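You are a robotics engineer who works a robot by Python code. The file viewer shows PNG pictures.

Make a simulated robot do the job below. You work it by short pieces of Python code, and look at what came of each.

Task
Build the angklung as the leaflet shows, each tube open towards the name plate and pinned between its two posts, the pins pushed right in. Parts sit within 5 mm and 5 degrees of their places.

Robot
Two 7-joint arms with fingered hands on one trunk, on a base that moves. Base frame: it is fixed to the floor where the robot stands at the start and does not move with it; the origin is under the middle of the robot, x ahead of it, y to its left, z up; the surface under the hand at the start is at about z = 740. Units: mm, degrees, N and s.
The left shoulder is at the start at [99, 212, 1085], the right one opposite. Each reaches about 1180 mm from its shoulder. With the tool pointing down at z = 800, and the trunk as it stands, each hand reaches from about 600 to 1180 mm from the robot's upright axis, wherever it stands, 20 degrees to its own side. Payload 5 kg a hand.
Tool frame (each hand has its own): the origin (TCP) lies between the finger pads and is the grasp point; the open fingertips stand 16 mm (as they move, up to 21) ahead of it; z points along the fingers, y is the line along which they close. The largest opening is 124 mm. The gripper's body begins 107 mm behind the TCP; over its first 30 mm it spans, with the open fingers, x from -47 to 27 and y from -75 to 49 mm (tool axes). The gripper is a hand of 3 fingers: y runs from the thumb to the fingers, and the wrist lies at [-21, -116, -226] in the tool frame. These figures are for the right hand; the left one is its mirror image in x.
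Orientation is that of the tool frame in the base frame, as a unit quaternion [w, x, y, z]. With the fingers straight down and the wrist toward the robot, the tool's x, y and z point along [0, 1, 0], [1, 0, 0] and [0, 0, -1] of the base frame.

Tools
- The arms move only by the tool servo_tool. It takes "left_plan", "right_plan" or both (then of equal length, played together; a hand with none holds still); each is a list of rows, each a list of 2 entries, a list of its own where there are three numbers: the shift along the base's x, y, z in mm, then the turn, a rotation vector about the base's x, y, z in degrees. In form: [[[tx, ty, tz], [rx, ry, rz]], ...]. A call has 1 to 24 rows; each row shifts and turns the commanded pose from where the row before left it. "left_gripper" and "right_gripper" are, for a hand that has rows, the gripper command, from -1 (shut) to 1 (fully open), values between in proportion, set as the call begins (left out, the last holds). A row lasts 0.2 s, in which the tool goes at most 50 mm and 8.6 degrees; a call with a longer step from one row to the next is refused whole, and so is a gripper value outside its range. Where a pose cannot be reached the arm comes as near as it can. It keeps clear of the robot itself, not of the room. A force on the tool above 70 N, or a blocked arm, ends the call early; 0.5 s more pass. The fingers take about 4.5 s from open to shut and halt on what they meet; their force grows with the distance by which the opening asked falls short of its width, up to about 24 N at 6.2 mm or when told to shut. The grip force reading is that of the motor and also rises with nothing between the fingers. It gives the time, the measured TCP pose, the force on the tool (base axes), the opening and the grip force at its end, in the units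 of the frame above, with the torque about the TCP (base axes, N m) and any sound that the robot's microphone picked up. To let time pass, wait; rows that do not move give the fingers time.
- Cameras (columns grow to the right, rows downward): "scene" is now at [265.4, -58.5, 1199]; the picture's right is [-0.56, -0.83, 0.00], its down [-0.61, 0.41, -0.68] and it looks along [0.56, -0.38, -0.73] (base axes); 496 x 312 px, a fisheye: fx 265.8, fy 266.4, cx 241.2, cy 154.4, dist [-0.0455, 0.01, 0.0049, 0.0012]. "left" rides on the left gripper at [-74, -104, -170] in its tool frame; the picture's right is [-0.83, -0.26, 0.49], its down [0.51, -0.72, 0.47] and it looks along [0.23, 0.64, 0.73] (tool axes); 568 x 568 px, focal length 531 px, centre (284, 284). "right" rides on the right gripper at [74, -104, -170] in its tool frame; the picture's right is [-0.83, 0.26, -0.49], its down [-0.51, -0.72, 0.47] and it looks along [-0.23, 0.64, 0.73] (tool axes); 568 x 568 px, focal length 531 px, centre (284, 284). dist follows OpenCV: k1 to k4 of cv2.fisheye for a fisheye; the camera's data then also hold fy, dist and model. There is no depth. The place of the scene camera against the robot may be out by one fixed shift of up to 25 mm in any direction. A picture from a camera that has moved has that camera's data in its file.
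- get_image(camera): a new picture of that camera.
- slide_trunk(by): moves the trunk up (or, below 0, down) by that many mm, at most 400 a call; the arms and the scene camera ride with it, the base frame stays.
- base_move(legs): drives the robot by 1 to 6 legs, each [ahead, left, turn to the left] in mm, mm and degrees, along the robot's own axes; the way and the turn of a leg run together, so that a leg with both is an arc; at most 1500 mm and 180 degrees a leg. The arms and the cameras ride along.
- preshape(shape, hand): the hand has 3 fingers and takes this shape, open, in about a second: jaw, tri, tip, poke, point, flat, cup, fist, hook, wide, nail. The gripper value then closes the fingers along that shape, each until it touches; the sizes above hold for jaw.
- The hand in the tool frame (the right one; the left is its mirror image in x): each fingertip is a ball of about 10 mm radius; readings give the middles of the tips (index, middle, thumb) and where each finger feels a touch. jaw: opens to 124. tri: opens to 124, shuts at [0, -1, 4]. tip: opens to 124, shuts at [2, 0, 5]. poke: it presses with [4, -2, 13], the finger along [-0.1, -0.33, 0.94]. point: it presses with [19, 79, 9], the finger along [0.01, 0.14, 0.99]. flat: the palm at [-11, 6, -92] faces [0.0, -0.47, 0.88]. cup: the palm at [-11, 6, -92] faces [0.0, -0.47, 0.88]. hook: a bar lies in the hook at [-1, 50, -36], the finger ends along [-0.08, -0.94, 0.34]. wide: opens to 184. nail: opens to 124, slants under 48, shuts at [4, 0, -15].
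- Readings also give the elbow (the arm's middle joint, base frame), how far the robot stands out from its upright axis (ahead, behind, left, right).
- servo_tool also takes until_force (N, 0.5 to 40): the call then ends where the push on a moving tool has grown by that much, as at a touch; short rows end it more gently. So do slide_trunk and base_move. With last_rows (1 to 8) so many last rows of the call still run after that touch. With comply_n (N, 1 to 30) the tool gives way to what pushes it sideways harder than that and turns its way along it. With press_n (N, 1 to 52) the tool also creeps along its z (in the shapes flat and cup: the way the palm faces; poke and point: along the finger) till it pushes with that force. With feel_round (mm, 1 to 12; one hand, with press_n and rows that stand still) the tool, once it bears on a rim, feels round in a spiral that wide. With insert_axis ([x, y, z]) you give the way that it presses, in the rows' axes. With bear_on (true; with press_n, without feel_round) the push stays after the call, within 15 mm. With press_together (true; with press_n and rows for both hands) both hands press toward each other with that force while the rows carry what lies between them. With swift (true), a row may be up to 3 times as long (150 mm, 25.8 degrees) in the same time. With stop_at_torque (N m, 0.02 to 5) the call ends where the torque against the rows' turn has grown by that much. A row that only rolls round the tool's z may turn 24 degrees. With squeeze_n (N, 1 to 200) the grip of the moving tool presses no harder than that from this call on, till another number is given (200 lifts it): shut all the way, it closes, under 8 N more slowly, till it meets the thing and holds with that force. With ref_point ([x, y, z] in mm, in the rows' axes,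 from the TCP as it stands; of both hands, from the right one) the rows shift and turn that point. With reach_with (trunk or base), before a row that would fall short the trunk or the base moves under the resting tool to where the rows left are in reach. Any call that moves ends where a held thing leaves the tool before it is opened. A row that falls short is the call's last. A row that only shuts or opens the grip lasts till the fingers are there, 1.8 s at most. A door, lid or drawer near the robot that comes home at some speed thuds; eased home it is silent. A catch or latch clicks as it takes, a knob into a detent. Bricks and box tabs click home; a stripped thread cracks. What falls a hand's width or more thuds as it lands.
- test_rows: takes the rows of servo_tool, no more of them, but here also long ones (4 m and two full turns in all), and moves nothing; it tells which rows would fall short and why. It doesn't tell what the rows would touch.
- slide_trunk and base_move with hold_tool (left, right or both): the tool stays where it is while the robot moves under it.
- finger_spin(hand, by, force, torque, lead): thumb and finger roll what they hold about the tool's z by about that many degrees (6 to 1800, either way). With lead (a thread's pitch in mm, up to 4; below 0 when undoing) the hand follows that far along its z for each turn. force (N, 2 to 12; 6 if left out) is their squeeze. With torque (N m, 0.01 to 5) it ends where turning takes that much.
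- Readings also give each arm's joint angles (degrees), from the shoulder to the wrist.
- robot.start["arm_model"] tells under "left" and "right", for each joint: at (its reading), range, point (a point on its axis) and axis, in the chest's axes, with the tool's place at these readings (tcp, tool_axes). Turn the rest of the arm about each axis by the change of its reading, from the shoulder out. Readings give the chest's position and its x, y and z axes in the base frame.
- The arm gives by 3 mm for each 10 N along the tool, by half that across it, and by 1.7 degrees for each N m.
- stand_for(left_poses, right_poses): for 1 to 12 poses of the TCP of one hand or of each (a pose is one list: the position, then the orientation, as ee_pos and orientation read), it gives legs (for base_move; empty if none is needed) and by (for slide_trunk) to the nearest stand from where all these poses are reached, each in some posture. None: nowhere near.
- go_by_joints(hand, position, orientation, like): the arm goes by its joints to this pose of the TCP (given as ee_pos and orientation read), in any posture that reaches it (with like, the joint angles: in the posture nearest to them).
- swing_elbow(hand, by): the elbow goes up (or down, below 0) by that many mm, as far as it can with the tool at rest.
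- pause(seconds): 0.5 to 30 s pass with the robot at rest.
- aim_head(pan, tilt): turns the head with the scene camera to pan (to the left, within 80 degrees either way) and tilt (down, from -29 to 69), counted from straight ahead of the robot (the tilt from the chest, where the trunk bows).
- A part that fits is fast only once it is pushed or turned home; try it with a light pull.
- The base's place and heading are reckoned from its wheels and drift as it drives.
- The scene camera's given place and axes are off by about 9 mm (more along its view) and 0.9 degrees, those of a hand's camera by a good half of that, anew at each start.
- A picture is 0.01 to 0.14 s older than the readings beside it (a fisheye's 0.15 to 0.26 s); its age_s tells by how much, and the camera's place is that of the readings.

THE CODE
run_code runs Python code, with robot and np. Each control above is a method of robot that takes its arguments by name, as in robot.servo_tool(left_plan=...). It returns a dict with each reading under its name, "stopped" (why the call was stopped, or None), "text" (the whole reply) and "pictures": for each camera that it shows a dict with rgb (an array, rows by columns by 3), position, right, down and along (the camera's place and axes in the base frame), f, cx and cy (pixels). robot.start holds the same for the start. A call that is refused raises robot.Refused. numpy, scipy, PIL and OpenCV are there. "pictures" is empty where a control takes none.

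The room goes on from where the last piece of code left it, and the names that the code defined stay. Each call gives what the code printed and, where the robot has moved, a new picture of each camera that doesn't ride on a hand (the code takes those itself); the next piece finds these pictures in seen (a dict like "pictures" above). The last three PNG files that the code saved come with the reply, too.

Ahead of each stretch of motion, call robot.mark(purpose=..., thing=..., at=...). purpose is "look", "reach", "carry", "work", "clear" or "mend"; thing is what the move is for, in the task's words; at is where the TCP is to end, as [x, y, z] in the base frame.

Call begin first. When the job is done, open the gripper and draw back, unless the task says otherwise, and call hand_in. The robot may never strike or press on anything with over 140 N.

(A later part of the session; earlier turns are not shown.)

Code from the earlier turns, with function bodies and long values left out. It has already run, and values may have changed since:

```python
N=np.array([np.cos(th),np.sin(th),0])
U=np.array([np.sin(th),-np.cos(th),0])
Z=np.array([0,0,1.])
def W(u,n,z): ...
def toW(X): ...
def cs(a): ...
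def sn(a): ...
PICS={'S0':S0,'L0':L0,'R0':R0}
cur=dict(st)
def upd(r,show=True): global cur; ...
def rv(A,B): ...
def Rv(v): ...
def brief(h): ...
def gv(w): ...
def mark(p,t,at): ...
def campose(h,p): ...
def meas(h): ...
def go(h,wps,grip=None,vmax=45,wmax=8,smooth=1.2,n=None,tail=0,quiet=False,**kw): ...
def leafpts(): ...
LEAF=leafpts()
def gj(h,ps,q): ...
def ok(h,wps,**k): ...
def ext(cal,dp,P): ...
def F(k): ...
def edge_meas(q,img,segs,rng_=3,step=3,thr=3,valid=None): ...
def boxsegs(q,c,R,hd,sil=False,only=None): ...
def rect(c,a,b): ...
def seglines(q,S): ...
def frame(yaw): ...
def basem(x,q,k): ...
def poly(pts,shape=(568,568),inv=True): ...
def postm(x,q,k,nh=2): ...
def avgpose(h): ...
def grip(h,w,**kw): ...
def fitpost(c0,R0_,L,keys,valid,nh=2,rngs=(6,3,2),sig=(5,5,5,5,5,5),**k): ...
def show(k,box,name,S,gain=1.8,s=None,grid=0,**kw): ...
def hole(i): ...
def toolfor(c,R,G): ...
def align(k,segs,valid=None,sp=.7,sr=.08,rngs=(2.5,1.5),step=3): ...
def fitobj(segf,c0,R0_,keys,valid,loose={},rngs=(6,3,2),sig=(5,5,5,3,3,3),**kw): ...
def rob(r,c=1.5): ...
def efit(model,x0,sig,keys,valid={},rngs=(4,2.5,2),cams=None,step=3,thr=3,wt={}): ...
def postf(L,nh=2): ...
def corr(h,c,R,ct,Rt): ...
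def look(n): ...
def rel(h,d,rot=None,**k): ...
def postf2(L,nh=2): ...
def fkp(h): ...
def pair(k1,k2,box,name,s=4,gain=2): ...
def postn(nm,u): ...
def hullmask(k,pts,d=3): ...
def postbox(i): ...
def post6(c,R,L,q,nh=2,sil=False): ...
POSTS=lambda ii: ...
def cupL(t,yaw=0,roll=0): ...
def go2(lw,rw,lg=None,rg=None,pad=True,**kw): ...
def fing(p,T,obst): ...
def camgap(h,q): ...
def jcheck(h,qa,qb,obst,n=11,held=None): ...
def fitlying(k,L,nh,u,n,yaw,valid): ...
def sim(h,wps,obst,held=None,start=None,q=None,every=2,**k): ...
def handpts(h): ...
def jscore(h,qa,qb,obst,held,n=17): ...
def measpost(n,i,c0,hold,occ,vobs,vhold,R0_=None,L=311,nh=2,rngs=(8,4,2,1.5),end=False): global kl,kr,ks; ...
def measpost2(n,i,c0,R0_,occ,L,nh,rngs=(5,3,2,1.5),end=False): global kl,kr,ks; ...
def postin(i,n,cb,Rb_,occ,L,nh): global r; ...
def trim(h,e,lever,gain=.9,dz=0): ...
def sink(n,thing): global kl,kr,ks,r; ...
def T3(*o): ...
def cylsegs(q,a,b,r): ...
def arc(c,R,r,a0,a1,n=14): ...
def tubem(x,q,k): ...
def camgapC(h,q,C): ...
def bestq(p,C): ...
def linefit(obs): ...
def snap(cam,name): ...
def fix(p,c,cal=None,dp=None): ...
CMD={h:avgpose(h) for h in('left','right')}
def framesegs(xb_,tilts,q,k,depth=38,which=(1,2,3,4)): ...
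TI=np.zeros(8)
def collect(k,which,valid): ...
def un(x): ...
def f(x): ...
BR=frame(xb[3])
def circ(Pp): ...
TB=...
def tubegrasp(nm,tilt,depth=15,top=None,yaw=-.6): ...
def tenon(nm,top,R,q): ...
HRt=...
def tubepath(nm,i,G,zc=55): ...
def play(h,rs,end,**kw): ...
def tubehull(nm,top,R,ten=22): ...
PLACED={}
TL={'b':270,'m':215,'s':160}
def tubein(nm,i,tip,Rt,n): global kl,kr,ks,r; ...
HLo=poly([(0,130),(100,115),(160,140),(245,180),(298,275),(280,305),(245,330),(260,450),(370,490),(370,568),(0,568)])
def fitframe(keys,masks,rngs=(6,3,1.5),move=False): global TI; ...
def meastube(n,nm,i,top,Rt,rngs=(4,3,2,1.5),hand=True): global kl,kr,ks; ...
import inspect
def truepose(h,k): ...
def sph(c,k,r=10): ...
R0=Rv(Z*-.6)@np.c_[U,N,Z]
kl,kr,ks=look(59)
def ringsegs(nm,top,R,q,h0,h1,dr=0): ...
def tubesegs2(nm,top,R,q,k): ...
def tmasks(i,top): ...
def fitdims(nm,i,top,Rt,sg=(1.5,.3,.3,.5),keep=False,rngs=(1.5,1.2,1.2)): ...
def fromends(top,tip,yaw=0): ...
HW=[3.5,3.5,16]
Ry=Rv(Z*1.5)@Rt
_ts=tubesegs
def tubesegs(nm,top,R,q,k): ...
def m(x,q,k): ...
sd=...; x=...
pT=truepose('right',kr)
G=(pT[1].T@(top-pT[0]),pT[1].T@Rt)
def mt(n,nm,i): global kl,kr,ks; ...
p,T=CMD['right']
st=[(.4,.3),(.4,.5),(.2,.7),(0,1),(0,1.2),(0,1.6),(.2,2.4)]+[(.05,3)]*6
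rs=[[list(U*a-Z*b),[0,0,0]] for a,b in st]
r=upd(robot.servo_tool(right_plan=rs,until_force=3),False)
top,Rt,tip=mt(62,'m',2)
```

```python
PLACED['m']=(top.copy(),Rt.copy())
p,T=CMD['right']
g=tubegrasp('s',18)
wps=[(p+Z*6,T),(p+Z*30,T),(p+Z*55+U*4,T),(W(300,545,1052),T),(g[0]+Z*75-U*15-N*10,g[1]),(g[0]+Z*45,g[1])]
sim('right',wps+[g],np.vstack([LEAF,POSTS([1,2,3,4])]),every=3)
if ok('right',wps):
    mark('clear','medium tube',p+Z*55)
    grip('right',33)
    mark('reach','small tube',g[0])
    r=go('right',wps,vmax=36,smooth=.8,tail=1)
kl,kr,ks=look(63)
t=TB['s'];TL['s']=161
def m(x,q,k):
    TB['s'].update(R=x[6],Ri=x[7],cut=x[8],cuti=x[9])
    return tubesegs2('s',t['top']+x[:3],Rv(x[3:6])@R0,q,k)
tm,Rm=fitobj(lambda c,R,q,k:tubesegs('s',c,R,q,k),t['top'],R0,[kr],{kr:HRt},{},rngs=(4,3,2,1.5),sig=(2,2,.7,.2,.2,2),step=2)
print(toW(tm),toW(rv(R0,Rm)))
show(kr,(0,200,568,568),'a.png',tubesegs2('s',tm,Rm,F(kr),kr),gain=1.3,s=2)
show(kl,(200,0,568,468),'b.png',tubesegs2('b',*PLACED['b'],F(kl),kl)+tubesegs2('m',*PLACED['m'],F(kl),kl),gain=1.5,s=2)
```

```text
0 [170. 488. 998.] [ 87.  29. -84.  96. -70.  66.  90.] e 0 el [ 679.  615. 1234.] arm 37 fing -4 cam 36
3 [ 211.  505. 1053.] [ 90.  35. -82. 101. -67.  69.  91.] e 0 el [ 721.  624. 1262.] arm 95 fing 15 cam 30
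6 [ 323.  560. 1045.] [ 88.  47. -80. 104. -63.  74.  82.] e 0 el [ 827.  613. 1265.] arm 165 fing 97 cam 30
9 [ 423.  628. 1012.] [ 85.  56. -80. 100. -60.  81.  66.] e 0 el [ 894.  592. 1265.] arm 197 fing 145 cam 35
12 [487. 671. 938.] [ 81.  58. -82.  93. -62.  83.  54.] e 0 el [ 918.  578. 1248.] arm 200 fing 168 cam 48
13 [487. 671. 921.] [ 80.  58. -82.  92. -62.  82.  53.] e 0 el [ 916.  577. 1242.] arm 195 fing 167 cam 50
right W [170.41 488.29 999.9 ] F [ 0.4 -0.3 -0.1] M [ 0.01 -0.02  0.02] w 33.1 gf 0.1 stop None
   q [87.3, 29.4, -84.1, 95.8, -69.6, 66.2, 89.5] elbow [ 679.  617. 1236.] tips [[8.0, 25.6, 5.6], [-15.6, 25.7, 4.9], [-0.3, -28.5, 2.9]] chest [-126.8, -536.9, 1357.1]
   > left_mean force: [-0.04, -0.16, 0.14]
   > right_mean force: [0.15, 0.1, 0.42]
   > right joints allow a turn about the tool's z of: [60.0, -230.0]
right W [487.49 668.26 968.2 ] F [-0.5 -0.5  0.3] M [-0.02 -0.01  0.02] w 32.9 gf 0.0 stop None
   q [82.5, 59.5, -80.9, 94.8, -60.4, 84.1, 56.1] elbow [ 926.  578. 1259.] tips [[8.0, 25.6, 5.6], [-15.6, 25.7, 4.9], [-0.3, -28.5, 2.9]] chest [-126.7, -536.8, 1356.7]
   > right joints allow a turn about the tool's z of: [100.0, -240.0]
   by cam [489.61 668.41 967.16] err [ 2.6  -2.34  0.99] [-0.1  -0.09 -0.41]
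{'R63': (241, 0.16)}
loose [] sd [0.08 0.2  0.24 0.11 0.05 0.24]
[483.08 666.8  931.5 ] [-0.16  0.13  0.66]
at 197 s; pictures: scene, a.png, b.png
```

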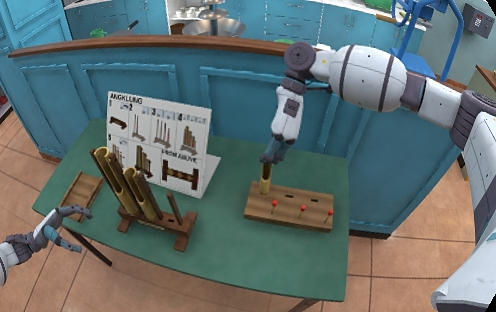

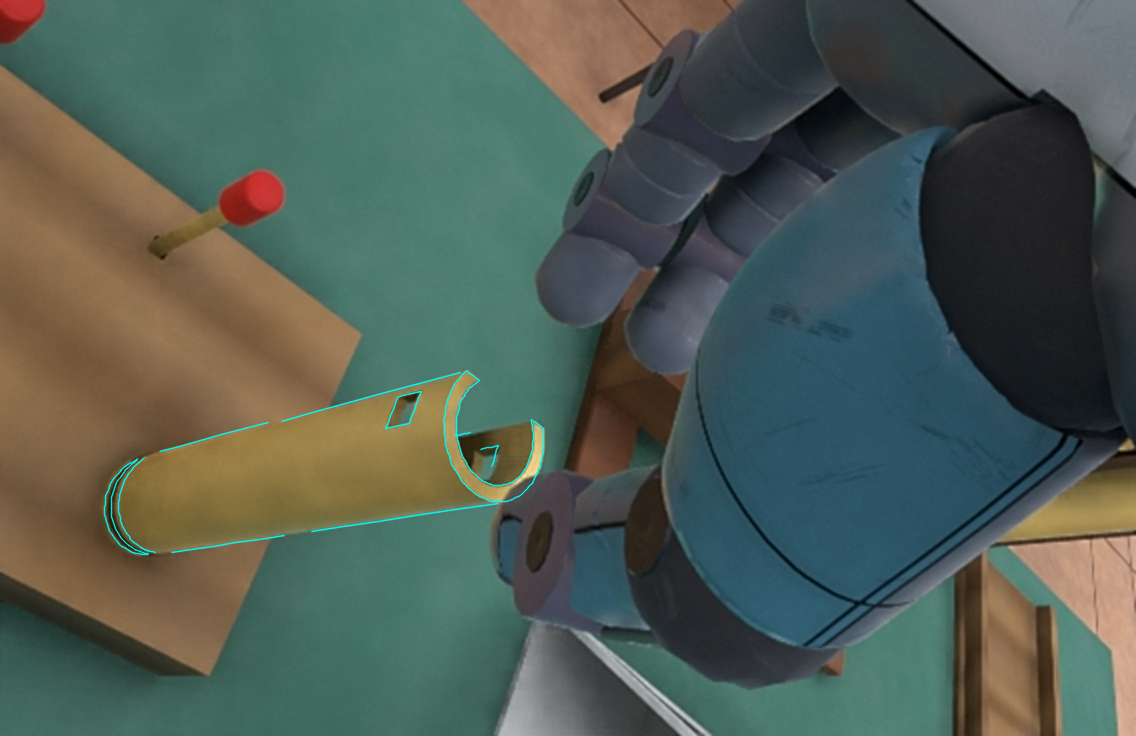

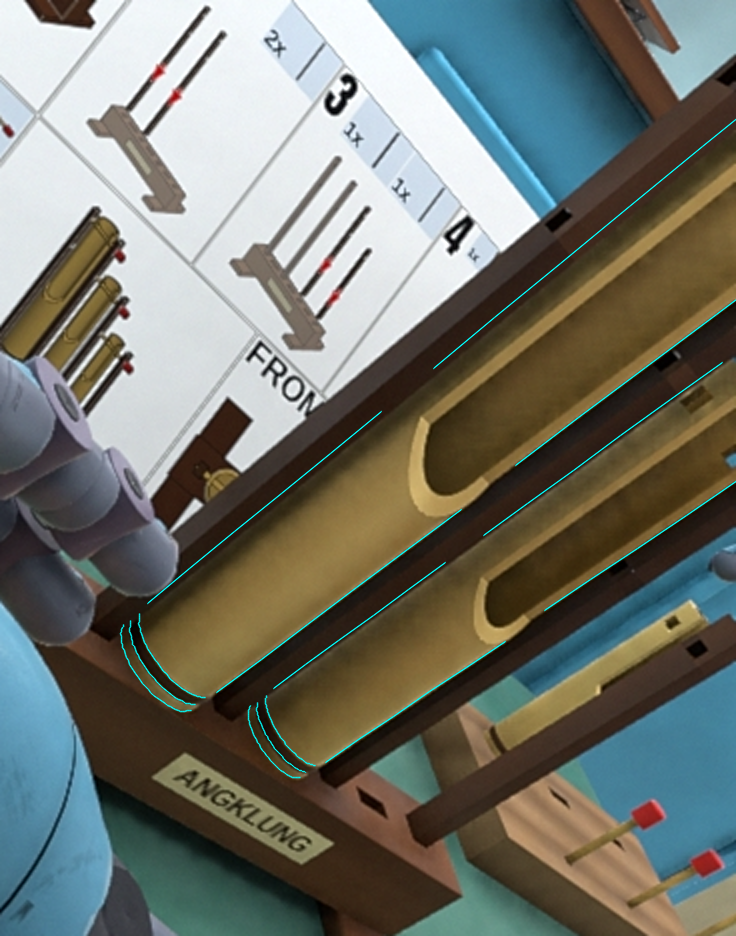

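```python
tm0=tm.copy()
def m(x,q,k):
    TB['s'].update(R=x[6],Ri=x[7],cut=x[8],cuti=x[9])
    return tubesegs2('s',tm0+x[:3],Rv(x[3:6])@R0,q,k)
x,sd=efit(m,[0]*6+[15.2,11.8,7.8,7.7],[1,1,1,.3,.3,2,.2,.3,.5,.5],[kr],{kr:HRt},rngs=(1.5,1.2),step=1);m(x,F(kr),kr);print(x,sd)
tm=tm0+x[:3];print(toW(tm))
tm=(tm+t['top'])/2
g=tubegrasp('s',18,top=tm-N*.5)
if ok('right',[g]):
    r=go('right',[g],vmax=15,smooth=.8,tail=1,until_force=6)
    kl,kr,ks=look(64);p,T=campose('right',PICS[kr])
    tm2,Rm=fitobj(lambda c,R,q,k:tubesegs('s',c,R,q,k),tm,R0,[kr],{kr:HRt},{},rngs=(4,3,2,1.5),sig=(2,2,1,.2,.2,2),step=2)
    print('top in tool',T.T@(tm2-p),'wanted',g[1].T@(tm-N*.5-g[0]),toW(rv(R0,Rm)))
    show(kr,(0,200,568,568),'a.png',tubesegs2('s',tm2,Rm,F(kr),kr),gain=1.3,s=2)
```

```text
{'R63': (576, 0.13)}
[ 0.61 -1.66  1.89 -0.01  0.03  0.75 15.12 11.95  7.67  7.63] [0.16 0.41 0.47 0.07 0.03 0.18 0.04 0.04 0.08 0.07]
[484.5  667.85 933.39]
right W [489.23 671.25 924.1 ] F [-0.2 -0.3 -0.3] M [-0.01  0.01 -0.02] w 32.9 gf 0.0 stop None
   q [79.5, 58.2, -81.6, 92.2, -62.0, 82.1, 53.3] elbow [ 918.  576. 1240.] tips [[8.0, 25.6, 5.6], [-15.6, 25.7, 4.9], [-0.3, -28.5, 2.9]] chest [-126.3, -536.8, 1356.7]
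   > right joints allow a turn about the tool's z of: [100.0, -260.0]
   by cam [489.7  670.05 923.47] err [ 1.54 -0.6   2.11] [-0.12 -0.05 -0.29]
{'R64': (226, 0.15)}
loose [] sd [0.13 0.29 0.29 0.14 0.06 0.21]
top in tool [-8.22  3.07 -8.17] wanted [-8.2   3.73 -9.78] [-0.13  0.15  0.85]
at 199 s; pictures: scene, a.png
```

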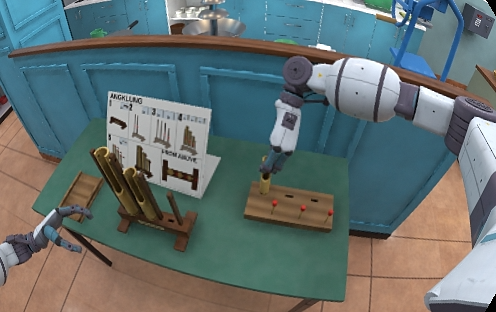

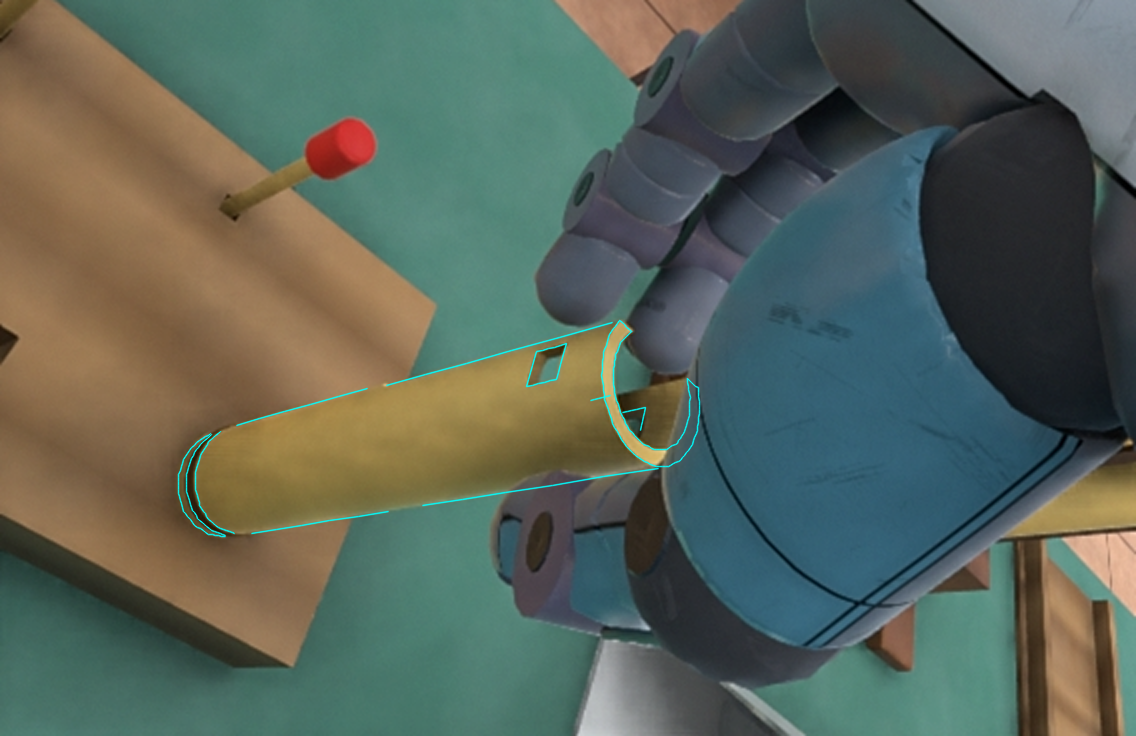

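```python
r=rel('right',-Z*1.0,grip=gv(21),vmax=1,smooth=0,tail=2)
r=grip('right',0,squeeze_n=20)
kl,kr,ks=look(65);p,T=campose('right',PICS[kr])
tm2,Rm=fitobj(lambda c,R,q,k:tubesegs('s',c,R,q,k),tm2,R0,[kr],{kr:HRt},{},rngs=(4,3,2,1.5),sig=(2,2,1,.5,.5,3),step=2)
print('top in tool',T.T@(tm2-p),toW(rv(R0,Rm)))
G=(T.T@(tm2-p),T.T@Rm)
f_,h_,pt=tubepath('s',3,G)
p0,T0=CMD['right']
w2=[(p0+Z*8,T0),(p0+Z*55,T0),f_(400,592,52),f_(310,553,42),f_(h_[0]+8,545,32),f_(h_[0],526,28)]
if 12<cur['right_gripper_width' if 'right_gripper_width' in cur else [k for k in cur if 'right' in k and ('open' in k or 'width' in k)][0]]<22 and ok('right',w2):
    mark('carry','small tube',f_(h_[0],h_[1],0)[0])
    r=go('right',[(p0+Z*30,T0)],vmax=10,smooth=.5,until_force=10)
    if not r['stopped']:
        r=go('right',w2[1:],vmax=36,tail=1)
kl,kr,ks=look(66);p,T=campose('right',PICS[kr])
top,Rt,tip=meastube(None,'s',3,p+T@G[0],T@G[1])
```

```text
right W [488.78 670.29 923.1 ] F [-0.   0.1  0.1] M [ 0.01 -0.03 -0.03] w 22.2 gf 8.9 stop None
   q [79.4, 58.2, -81.6, 92.2, -62.0, 82.0, 53.3] elbow [ 918.  576. 1240.] tips [[9.3, 17.2, 4.7], [-15.2, 20.2, 4.4], [0.4, -19.6, 3.9]] chest [-126.5, -536.8, 1356.7]
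   > left_mean force: [-0.24, -0.13, -0.23]
   > right_mean force: [0.11, 0.41, -0.21]
   > right_touch: [[8.5, 8.6, 4.6], [-16.0, 11.4, 4.2], [-2.4, -10.2, 4.7]]
   > right joints allow a turn about the tool's z of: [100.0, -260.0]
   by cam [488.78 669.27 921.82] err [ 0.62 -1.38  1.46] [-0.1  -0.11 -0.32]
right W [488.87 670.32 923.1 ] F [-0.1 -1.  -1.2] M [-0.03  0.01  0.  ] w 19.0 gf 19.9 stop None
   q [79.4, 58.2, -81.6, 92.2, -62.0, 82.0, 53.3] elbow [ 918.  576. 1240.] tips [[8.5, 15.3, 4.8], [-15.6, 17.2, 4.2], [0.2, -19.1, 2.9]] chest [-126.5, -536.8, 1356.7]
   > left_mean force: [0.38, 0.0, 0.28]
   > right_mean force: [-0.25, -0.04, -0.16]
   > right_touch: [[6.7, 8.5, 4.5], [-16.6, 11.2, 4.0], [-0.8, -10.6, 3.3]]
   > right joints allow a turn about the tool's z of: [100.0, -260.0]
{'R65': (225, 0.18)}
loose [] sd [0.13 0.3  0.29 0.16 0.06 0.19]
top in tool [-9.8   1.73 -9.54] [-0.73 -0.13  4.54]
right W [487.97 670.58 952.7 ] F [-0.5  0.5 -0.2] M [-0.    0.01 -0.01] w 18.3 gf 20.0 stop None
   q [81.1, 58.9, -80.5, 93.6, -61.2, 83.7, 55.2] elbow [ 921.  578. 1254.] tips [[8.5, 15.3, 4.8], [-15.6, 17.2, 4.2], [0.2, -19.1, 2.9]] chest [-126.5, -536.9, 1356.7]
   > right_touch: [[8.0, 9.0, 5.1], [-15.7, 10.5, 3.9], [-1.5, -11.0, 3.4]]
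   > right joints allow a turn about the tool's z of: [100.0, -250.0]
   by cam [488.62 670.02 951.96] err [ 0.45 -0.63  1.59] [-0.12 -0.01 -0.34]
right W [235.04 529.19 975.  ] F [ 0.2  0.2 -0.4] M [-0.01 -0.   -0.02] w 18.0 gf 19.7 stop None
   q [84.9, 36.1, -83.3, 96.9, -68.4, 69.5, 83.3] elbow [ 737.  615. 1226.] tips [[8.5, 15.3, 4.8], [-15.6, 17.2, 4.2], [0.2, -19.1, 2.9]] chest [-126.5, -536.9, 1357.0]
   > right_touch: [[8.2, 9.4, 5.3], [-17.0, 11.3, 4.2], [-1.7, -11.5, 3.5]]
   > right joints allow a turn about the tool's z of: [70.0, -220.0]
   by cam [236.19 529.27 974.7 ] err [-0.34  2.05  3.09] [-0.24 -0.31  0.04]
{'L66': (430, 0.1), 'R66': (273, 0.1)}
L66 [ 1.29 -0.71 -0.55  0.01 -0.02 -0.08]
R66 [ 0.29  0.88 -0.8   0.18 -0.06 -0.08]
post tilts [ 0.13 -0.02  0.01  0.07  0.18 -0.22  0.06  0.04] base shift [ 0. -0.  0.]
{'R66': (228, 0.1), 'L66': (0, None)}
loose [] sd [0.1  0.29 0.28 0.15 0.05 0.19]
top [ -0.92  43.31 192.84] tip [-1.31 44.92 11.85] tilt [0.51 0.12 1.5 ]
at 205 s; pictures: scene, a.png, b.png
```

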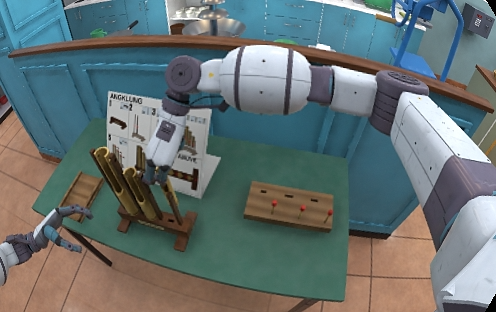

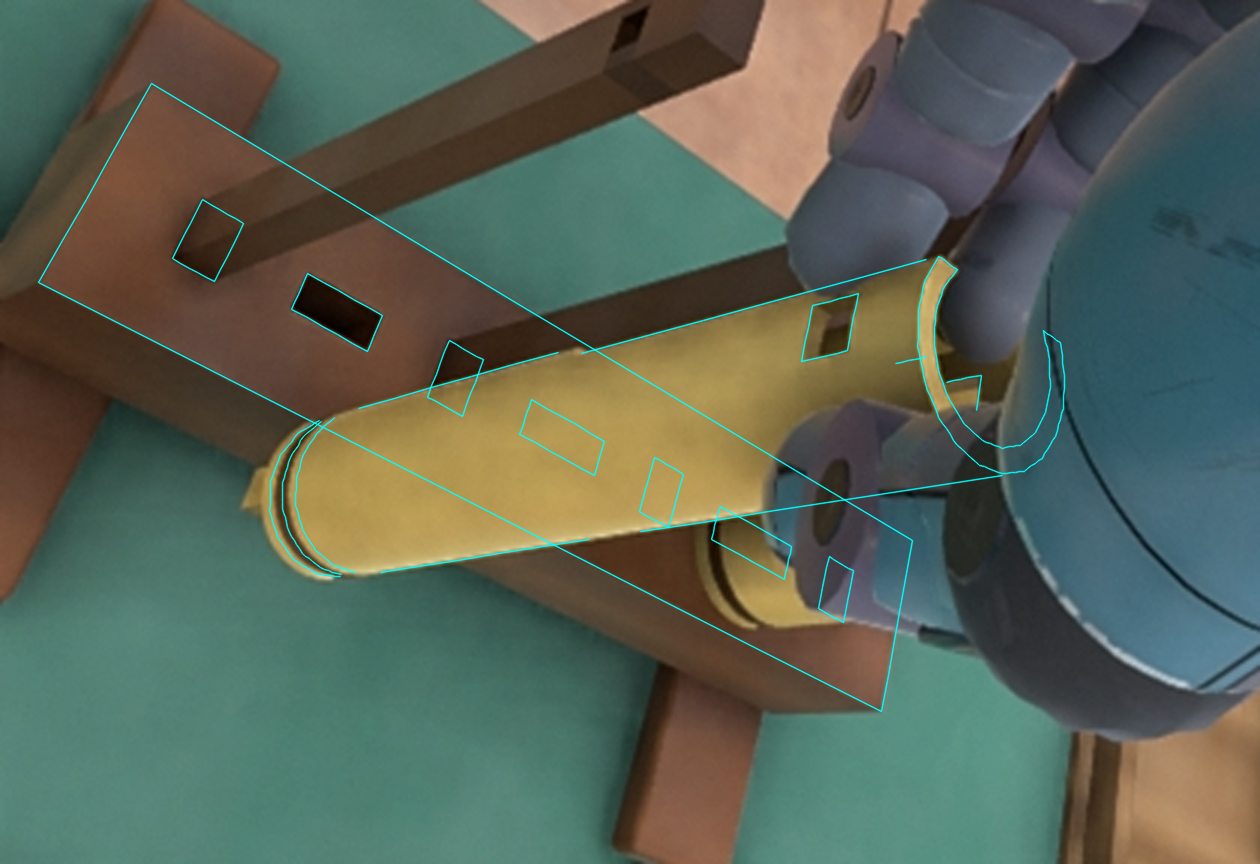

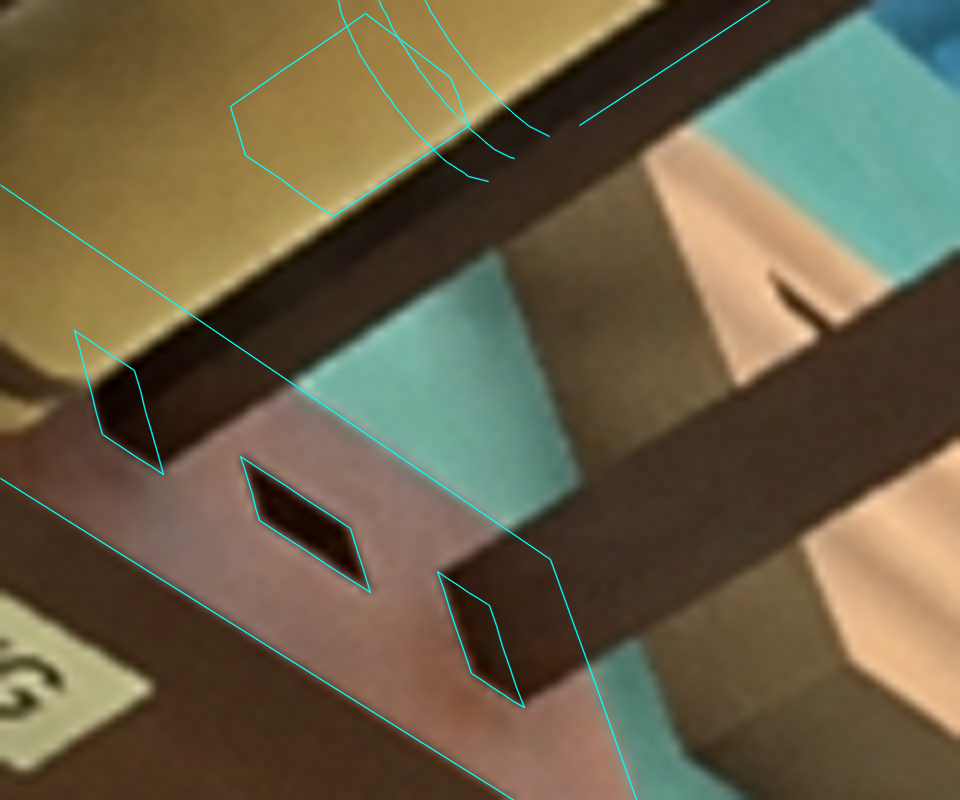

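```python
tg=tip+U*1.8+N*1.2;yaw=toW(rv(BR,Rt))[2]
top,Rt=fitobj(lambda c,R,q,k:tubesegs2('s',c,R,q,k),top,fromends(top,tg,yaw),[kr],{kr:HRt},{},rngs=(1.5,1.2,1.2),sig=(3,3,2,1.5,1.5,4),step=1.5)
tip=top-Rt[:,2]*181;print(toW(top-hole(3.5)),toW(tip-hole(3.5)),toW(rv(BR,Rt)))
show(kr,(0,280,420,568),'c.png',tubesegs2('s',top,Rt,F(kr),kr),gain=1.3,s=3)
pT=truepose('right',kr);G=(pT[1].T@(top-pT[0]),pT[1].T@Rt)
print('true-cmd',toW(pT[0]-CMD['right'][0]),toW(rv(CMD['right'][1],pT[1])))
a=corr('right',tip,Rt,hole(3.5)+Z*3.2+N*1.6,BR)
if ok('right',[a]):
    am=corr('right',tip,Rt,hole(3.5)+Z*8+N*30,BR)
    r=go('right',[am,a],vmax=5,smooth=.6,until_force=4,tail=1)
top,Rt,tip=mt(67,'s',3)
```

```text
{'R66': (390, 0.12)}
loose [] sd [0.08 0.24 0.22 0.05 0.02 0.17]
[ -1.89  42.7  191.71] [-0.1  45.71 10.75] [ 0.95 -0.58  1.28]
true-cmd [-1.85  2.27  2.74] [-0.23 -0.12 -0.04]
right W [238.68 486.75 966.6 ] F [-0.4  0.1 -0.7] M [-0.    0.04 -0.03] w 18.0 gf 20.0 stop None
   q [83.4, 37.0, -84.1, 102.7, -71.1, 64.9, 88.4] elbow [ 745.  611. 1216.] tips [[8.5, 15.3, 4.8], [-15.6, 17.2, 4.2], [0.2, -19.1, 2.9]] chest [-126.7, -536.9, 1357.0]
   > right_touch: [[7.6, 8.6, 5.0], [-16.9, 10.7, 4.9], [-2.0, -11.6, 3.2]]
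   > right joints allow a turn about the tool's z of: [60.0, -220.0]
   by cam [239.58 487.14 965.08] err [1.34 1.44 1.04] [ 0.02 -0.07 -0.29]
{'L67': (370, 0.1), 'R67': (189, 0.19)}
L67 [ 1.08 -0.67 -0.93 -0.02 -0.09 -0.08]
R67 [-0.04  1.41 -0.27  0.18 -0.04  0.01]
post tilts [ 0.21 -0.03  0.01  0.13 -1.58 -1.98  0.11 -0.03] base shift [ 0. -0.  0.]
by hand: top [  1.4    0.17 182.74] tip [0.7  0.94 1.74]
{'R67': (268, 0.15), 'L67': (89, 0.11)}
dims 161.00156438993102 15.11934119068911 11.94892114189145 7.666992706272721 [0.18 0.02 0.02 0.01]
top [  2.56   0.92 183.92] tip [1.28 1.21 2.92] tilt [0.09 0.4  0.22]
at 208 s; pictures: scene, c.png, a.png, b.png
```

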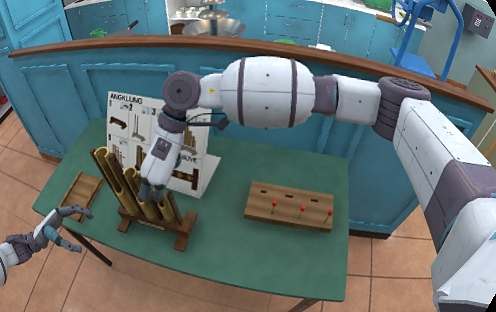

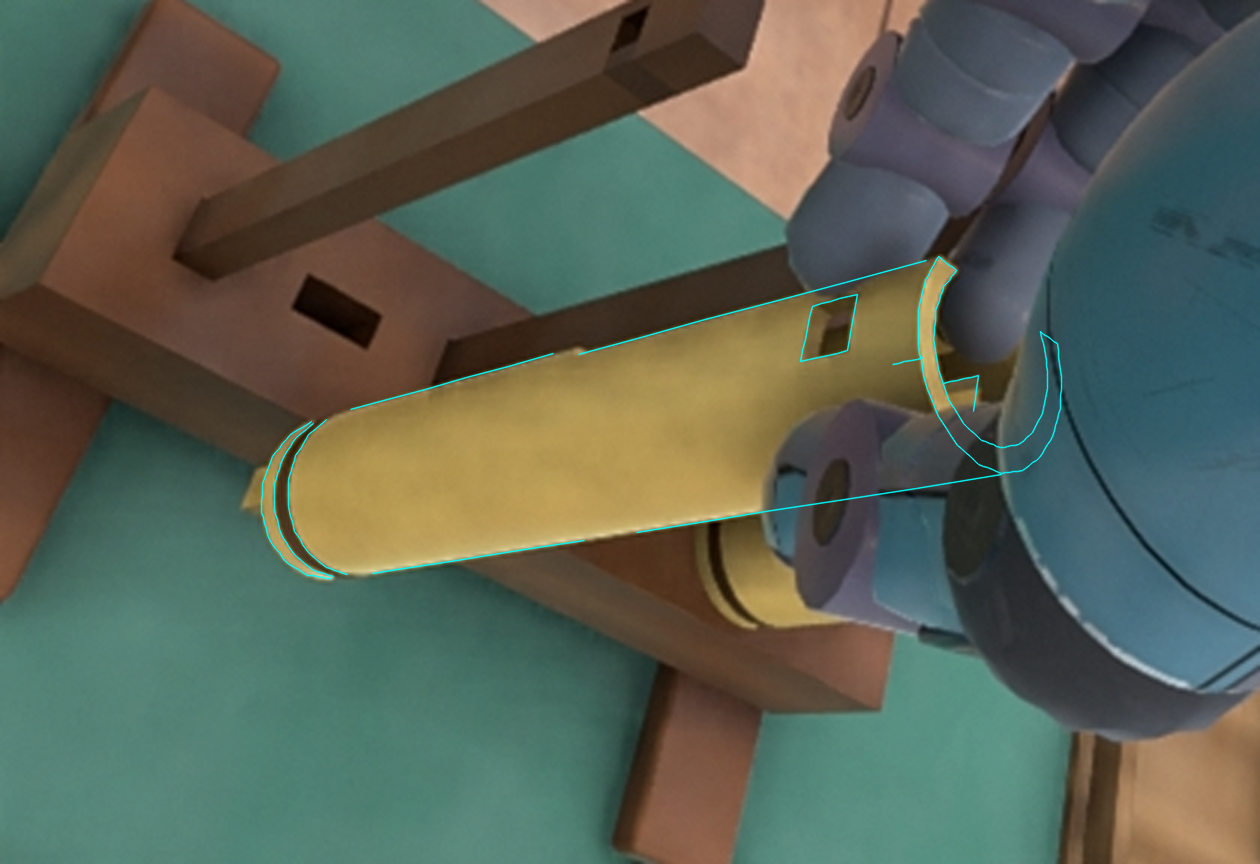

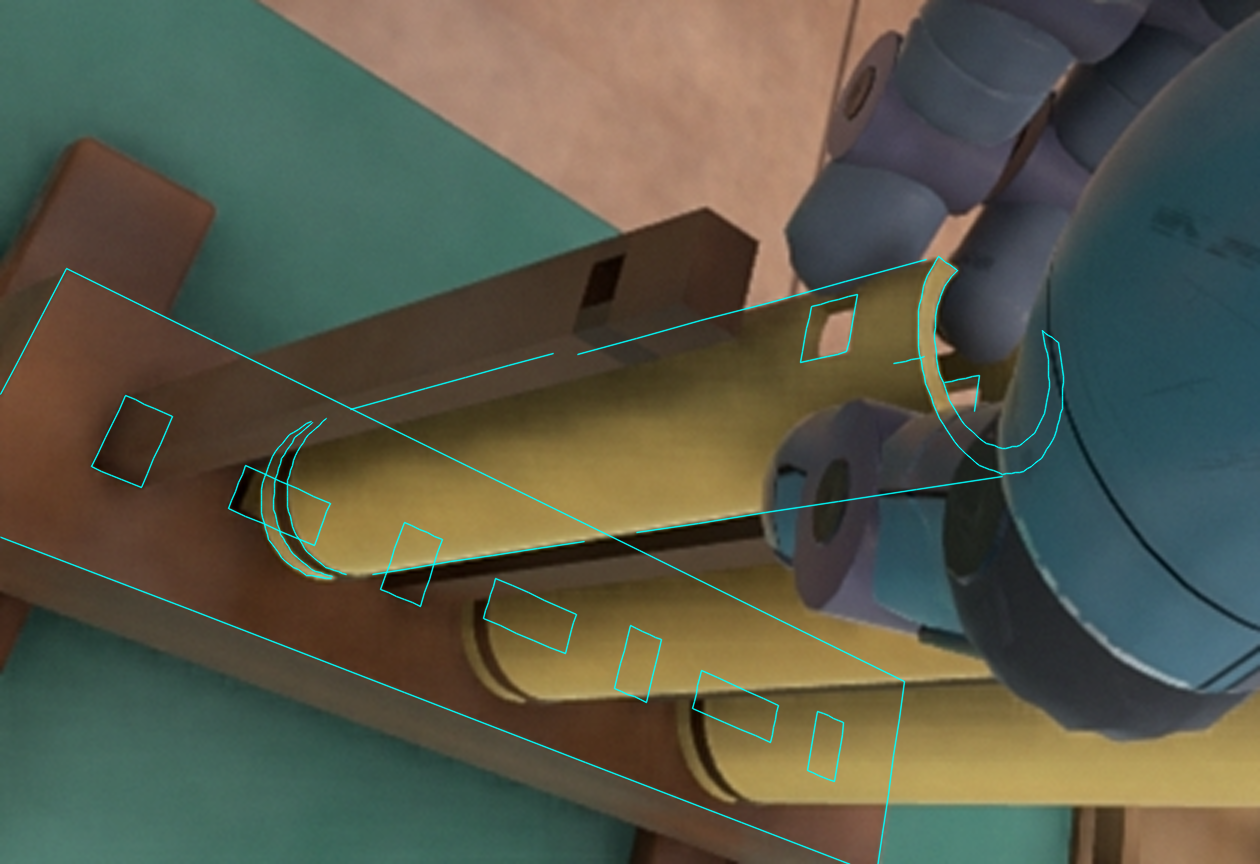

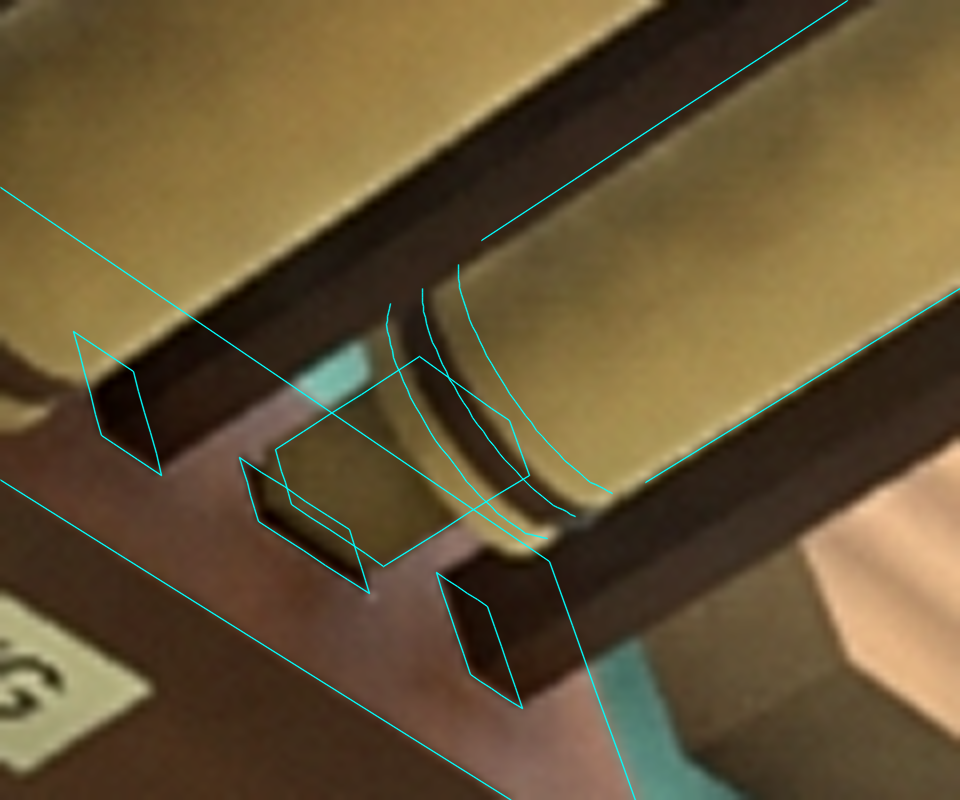

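```python
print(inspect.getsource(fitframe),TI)
TI=np.array(TI,float);TI.reshape(-1)[4:6]=[.05,0]
c0=F(kr)['position']
def along(X,d): v=X-c0;return X+v/np.linalg.norm(v)*d
top,Rt,tip=fitdims('s',3,along(top,2.5),fromends(along(top,2.5),along(tip,2.7),.2),sg=(1.5,.1,.1,.05))
```

```text
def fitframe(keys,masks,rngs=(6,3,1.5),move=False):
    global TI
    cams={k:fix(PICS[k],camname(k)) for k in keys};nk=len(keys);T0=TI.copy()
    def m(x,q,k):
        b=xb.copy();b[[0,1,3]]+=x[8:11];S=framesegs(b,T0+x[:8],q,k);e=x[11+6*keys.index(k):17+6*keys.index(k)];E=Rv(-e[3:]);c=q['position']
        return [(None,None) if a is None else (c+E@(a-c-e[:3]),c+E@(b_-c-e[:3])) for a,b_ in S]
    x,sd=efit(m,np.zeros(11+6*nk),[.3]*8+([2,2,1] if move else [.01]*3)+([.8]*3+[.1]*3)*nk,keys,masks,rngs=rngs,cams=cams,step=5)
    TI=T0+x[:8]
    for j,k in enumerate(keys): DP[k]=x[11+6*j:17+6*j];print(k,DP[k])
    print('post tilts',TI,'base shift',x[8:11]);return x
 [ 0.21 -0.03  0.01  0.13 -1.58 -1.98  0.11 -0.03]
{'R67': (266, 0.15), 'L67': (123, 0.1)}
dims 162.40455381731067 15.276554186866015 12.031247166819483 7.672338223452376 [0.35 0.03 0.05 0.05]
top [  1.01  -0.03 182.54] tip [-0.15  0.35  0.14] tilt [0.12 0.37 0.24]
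at 208 s; pictures: a.png, b.png
```

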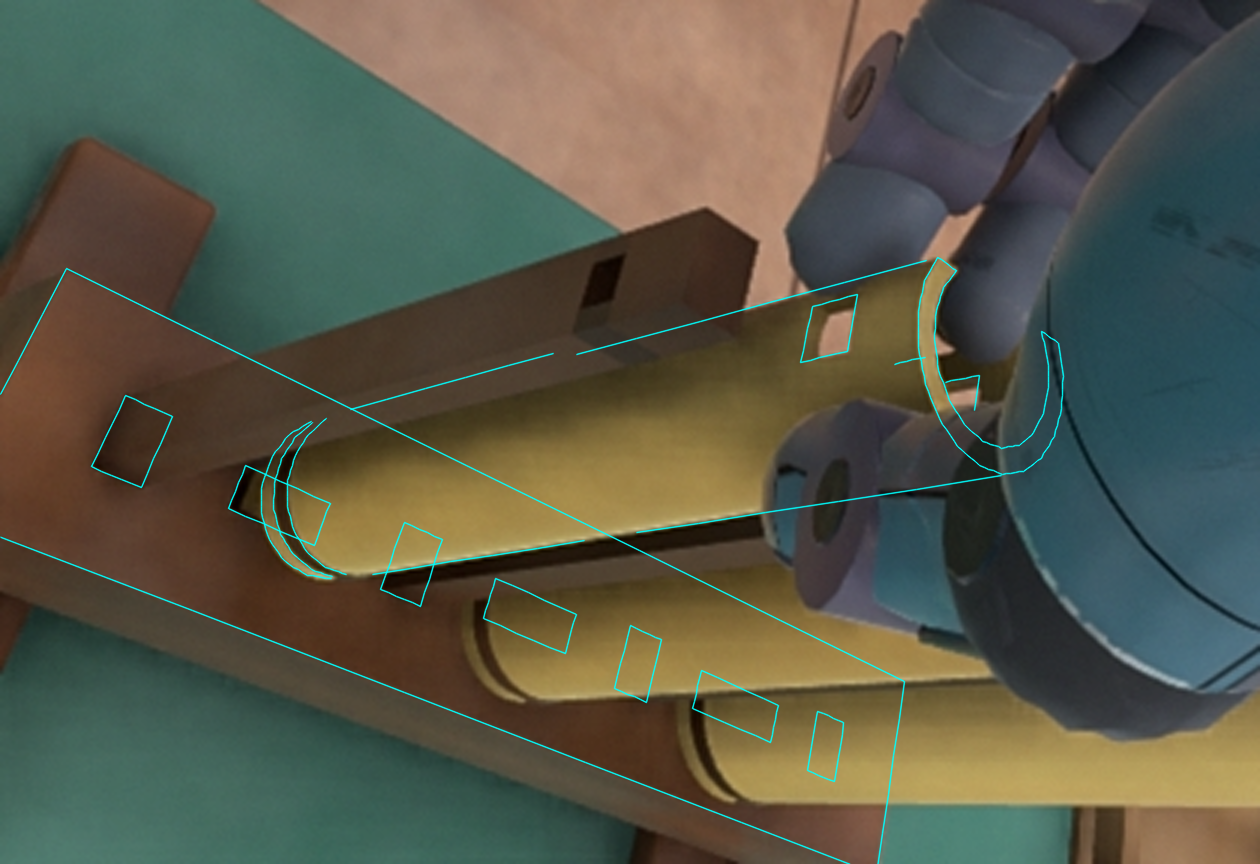

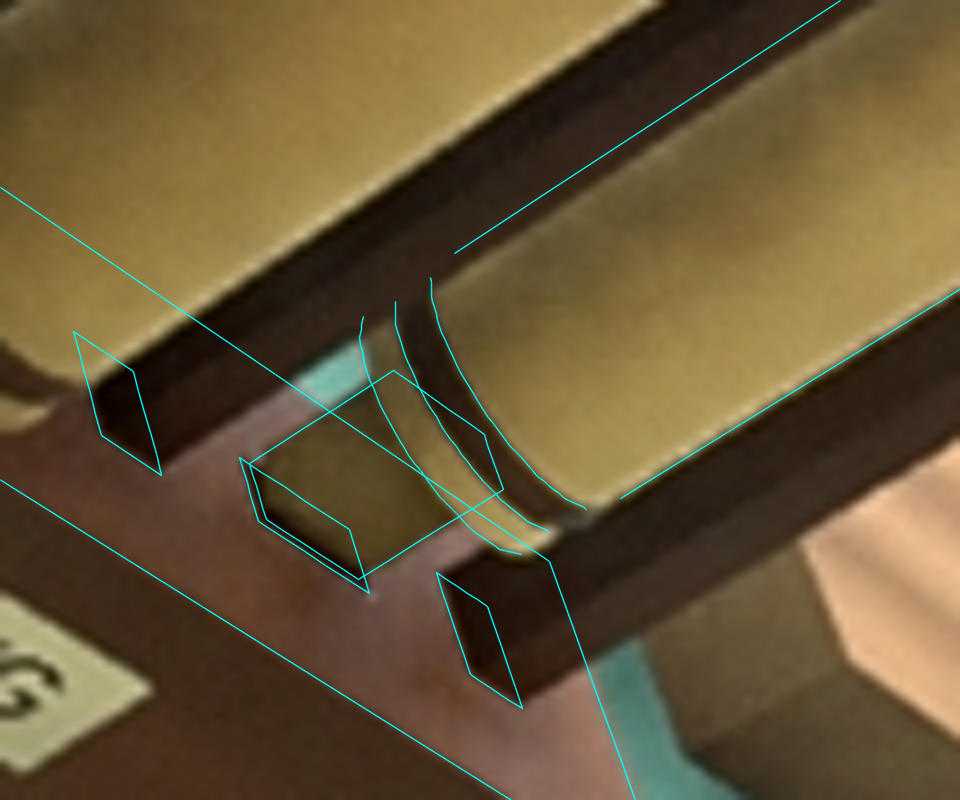

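```python
TL['s']=162.3;TB['s'].update(R=15.27,Ri=12.03)
pT=truepose('right',kr);G=(pT[1].T@(top-pT[0]),pT[1].T@Rt)
p,T=CMD['right']
st=[(0,.5),(0,.7),(0,1),(0,1.2),(0,1.6),(-.1,2.4)]+[(-.15,3)]*6
rs=[[list(U*a-Z*b),[0,0,0]] for a,b in st]
r=upd(robot.servo_tool(right_plan=rs,until_force=3),False);brief('right')
CMD['right']=meas('right') if r['stopped'] else (p+np.sum([x[0] for x in rs],0),T)
TIs=TI.copy()
top,Rt,tip=mt(68,'s',3)
```

```text
right W [238.45 487.2  966.2 ] F [-0.4  0.1  0.9] M [0.02 0.01 0.  ] w 18.0 gf 20.2 stop stopped in row 5 (right hand): the force on the tool changed by as much as was asked; the commanded pose now lies on the row's line, as far along as the tool got
   q [83.3, 37.0, -84.0, 102.6, -71.1, 65.0, 88.3] elbow [ 746.  614. 1215.] tips [[7.5, 15.2, 4.2], [-15.6, 17.2, 4.2], [-1.2, -19.2, 3.1]] chest [-126.6, -536.9, 1357.0]
   > right_touch: [[8.3, 9.6, 5.7], [-17.4, 10.6, 4.3], [-1.4, -11.2, 2.9]]
   > right joints allow a turn about the tool's z of: [60.0, -220.0]
   > stopped in row 5 (right hand): the force on the tool changed by as much as was asked; the commanded pose now lies on the row's line, as far along as the tool got
{'L68': (390, 0.1), 'R68': (186, 0.17)}
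L68 [ 1.45 -0.74 -0.62  0.01 -0.   -0.09]
R68 [ 0.15  1.53 -0.43  0.15 -0.    0.01]
post tilts [ 0.13 -0.03 -0.02  0.08 -0.07 -0.02  0.05 -0.02] base shift [ 0. -0.  0.]
by hand: top [  0.67   0.44 182.  ] tip [-0.45  0.7  -0.3 ]
{'R68': (279, 0.13), 'L68': (122, 0.09)}
dims 162.3126333987052 15.268641556187184 12.031091680676386 7.666688420309204 [0.17 0.02 0.02 0.01]
top [  0.49   0.36 182.22] tip [ 0.5   1.65 -0.09] tilt [ 0.4  -0.01  1.02]
at 209 s; pictures: scene, a.png, b.png
```

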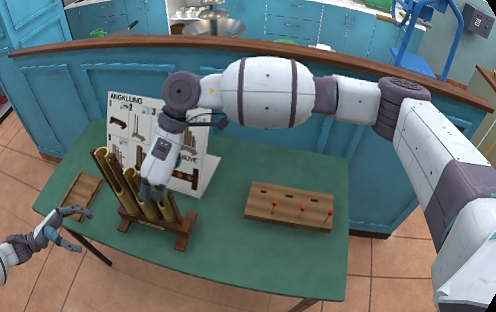

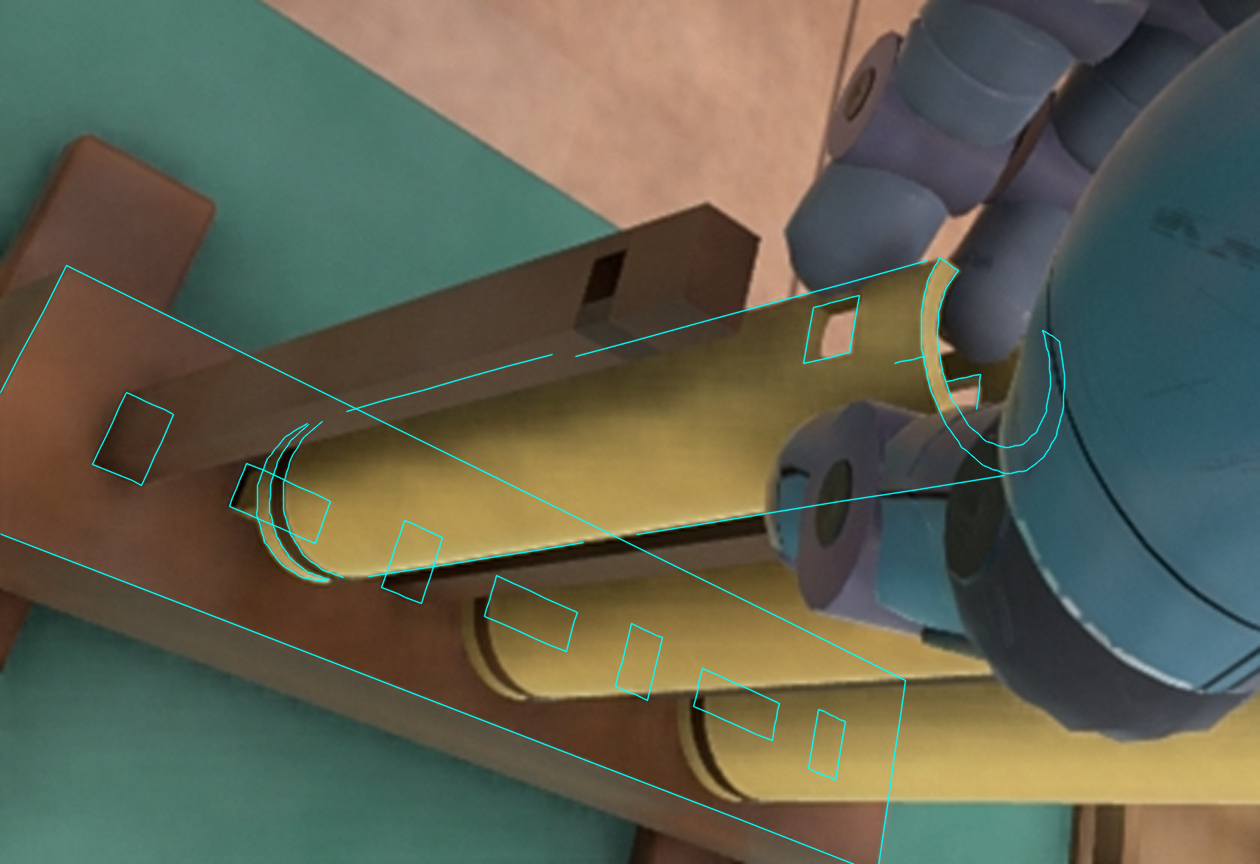

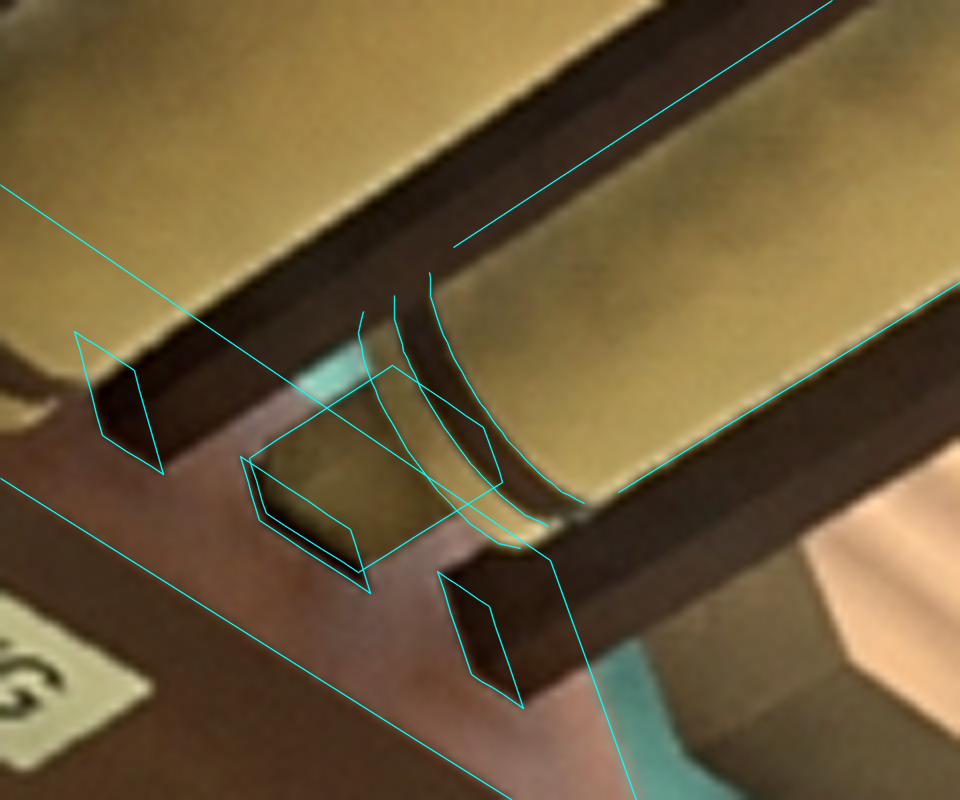

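```python
pT=truepose('right',kr);G=(pT[1].T@(top-pT[0]),pT[1].T@Rt)
p,T=CMD['right']
mark('mend','small tube',p-Z*2)
st=[(-.25,.3),(0,.3),(.1,.25),(.3,.15),(.4,0),(.5,0),(0,0)]
rot=-U*.55
rs=[[list(-Z*dz-N*.4*f),list(rot*f)] for dz,f in st]
r=upd(robot.servo_tool(right_plan=rs,until_force=3),False);brief('right')
CMD['right']=meas('right') if r['stopped'] else (p+np.sum([x[0] for x in rs],0),Rv(rot)@T)
top,Rt,tip=mt(69,'s',3)
```

```text
right W [238.67 487.16 964.5 ] F [-0.4 -0.2 -0.9] M [ 0.01 -0.01  0.  ] w 18.3 gf 20.1 stop None
   q [83.1, 36.9, -83.9, 102.3, -70.7, 65.2, 88.0] elbow [ 744.  614. 1214.] tips [[7.5, 15.2, 4.2], [-14.9, 17.5, 4.5], [0.0, -19.0, 2.5]] chest [-126.7, -537.0, 1357.0]
   > right_touch: [[8.4, 9.1, 4.4], [-16.1, 11.6, 4.0], [-1.2, -11.3, 3.3]]
   > right joints allow a turn about the tool's z of: [60.0, -220.0]
{'L69': (363, 0.1), 'R69': (174, 0.15)}
L69 [ 1.09 -0.53 -0.66  0.   -0.07 -0.08]
R69 [ 1.7   1.04 -0.75  0.05 -0.06 -0.01]
post tilts [ 0.29 -0.09  0.    0.13 -0.55 -0.5   0.1   0.03] base shift [ 0. -0.  0.]
by hand: top [  1.49   0.08 181.46] tip [ 1.6  -0.12 -0.84]
{'R69': (266, 0.16), 'L69': (124, 0.1)}
dims 162.32637917346247 15.274642198585093 12.029076469345839 7.66711351625621 [0.17 0.02 0.02 0.01]
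top [  1.88   0.16 181.14] tip [ 0.05 -1.23 -1.18] tilt [-0.43  0.58  0.55]
at 211 s; pictures: scene, a.png, b.png
```

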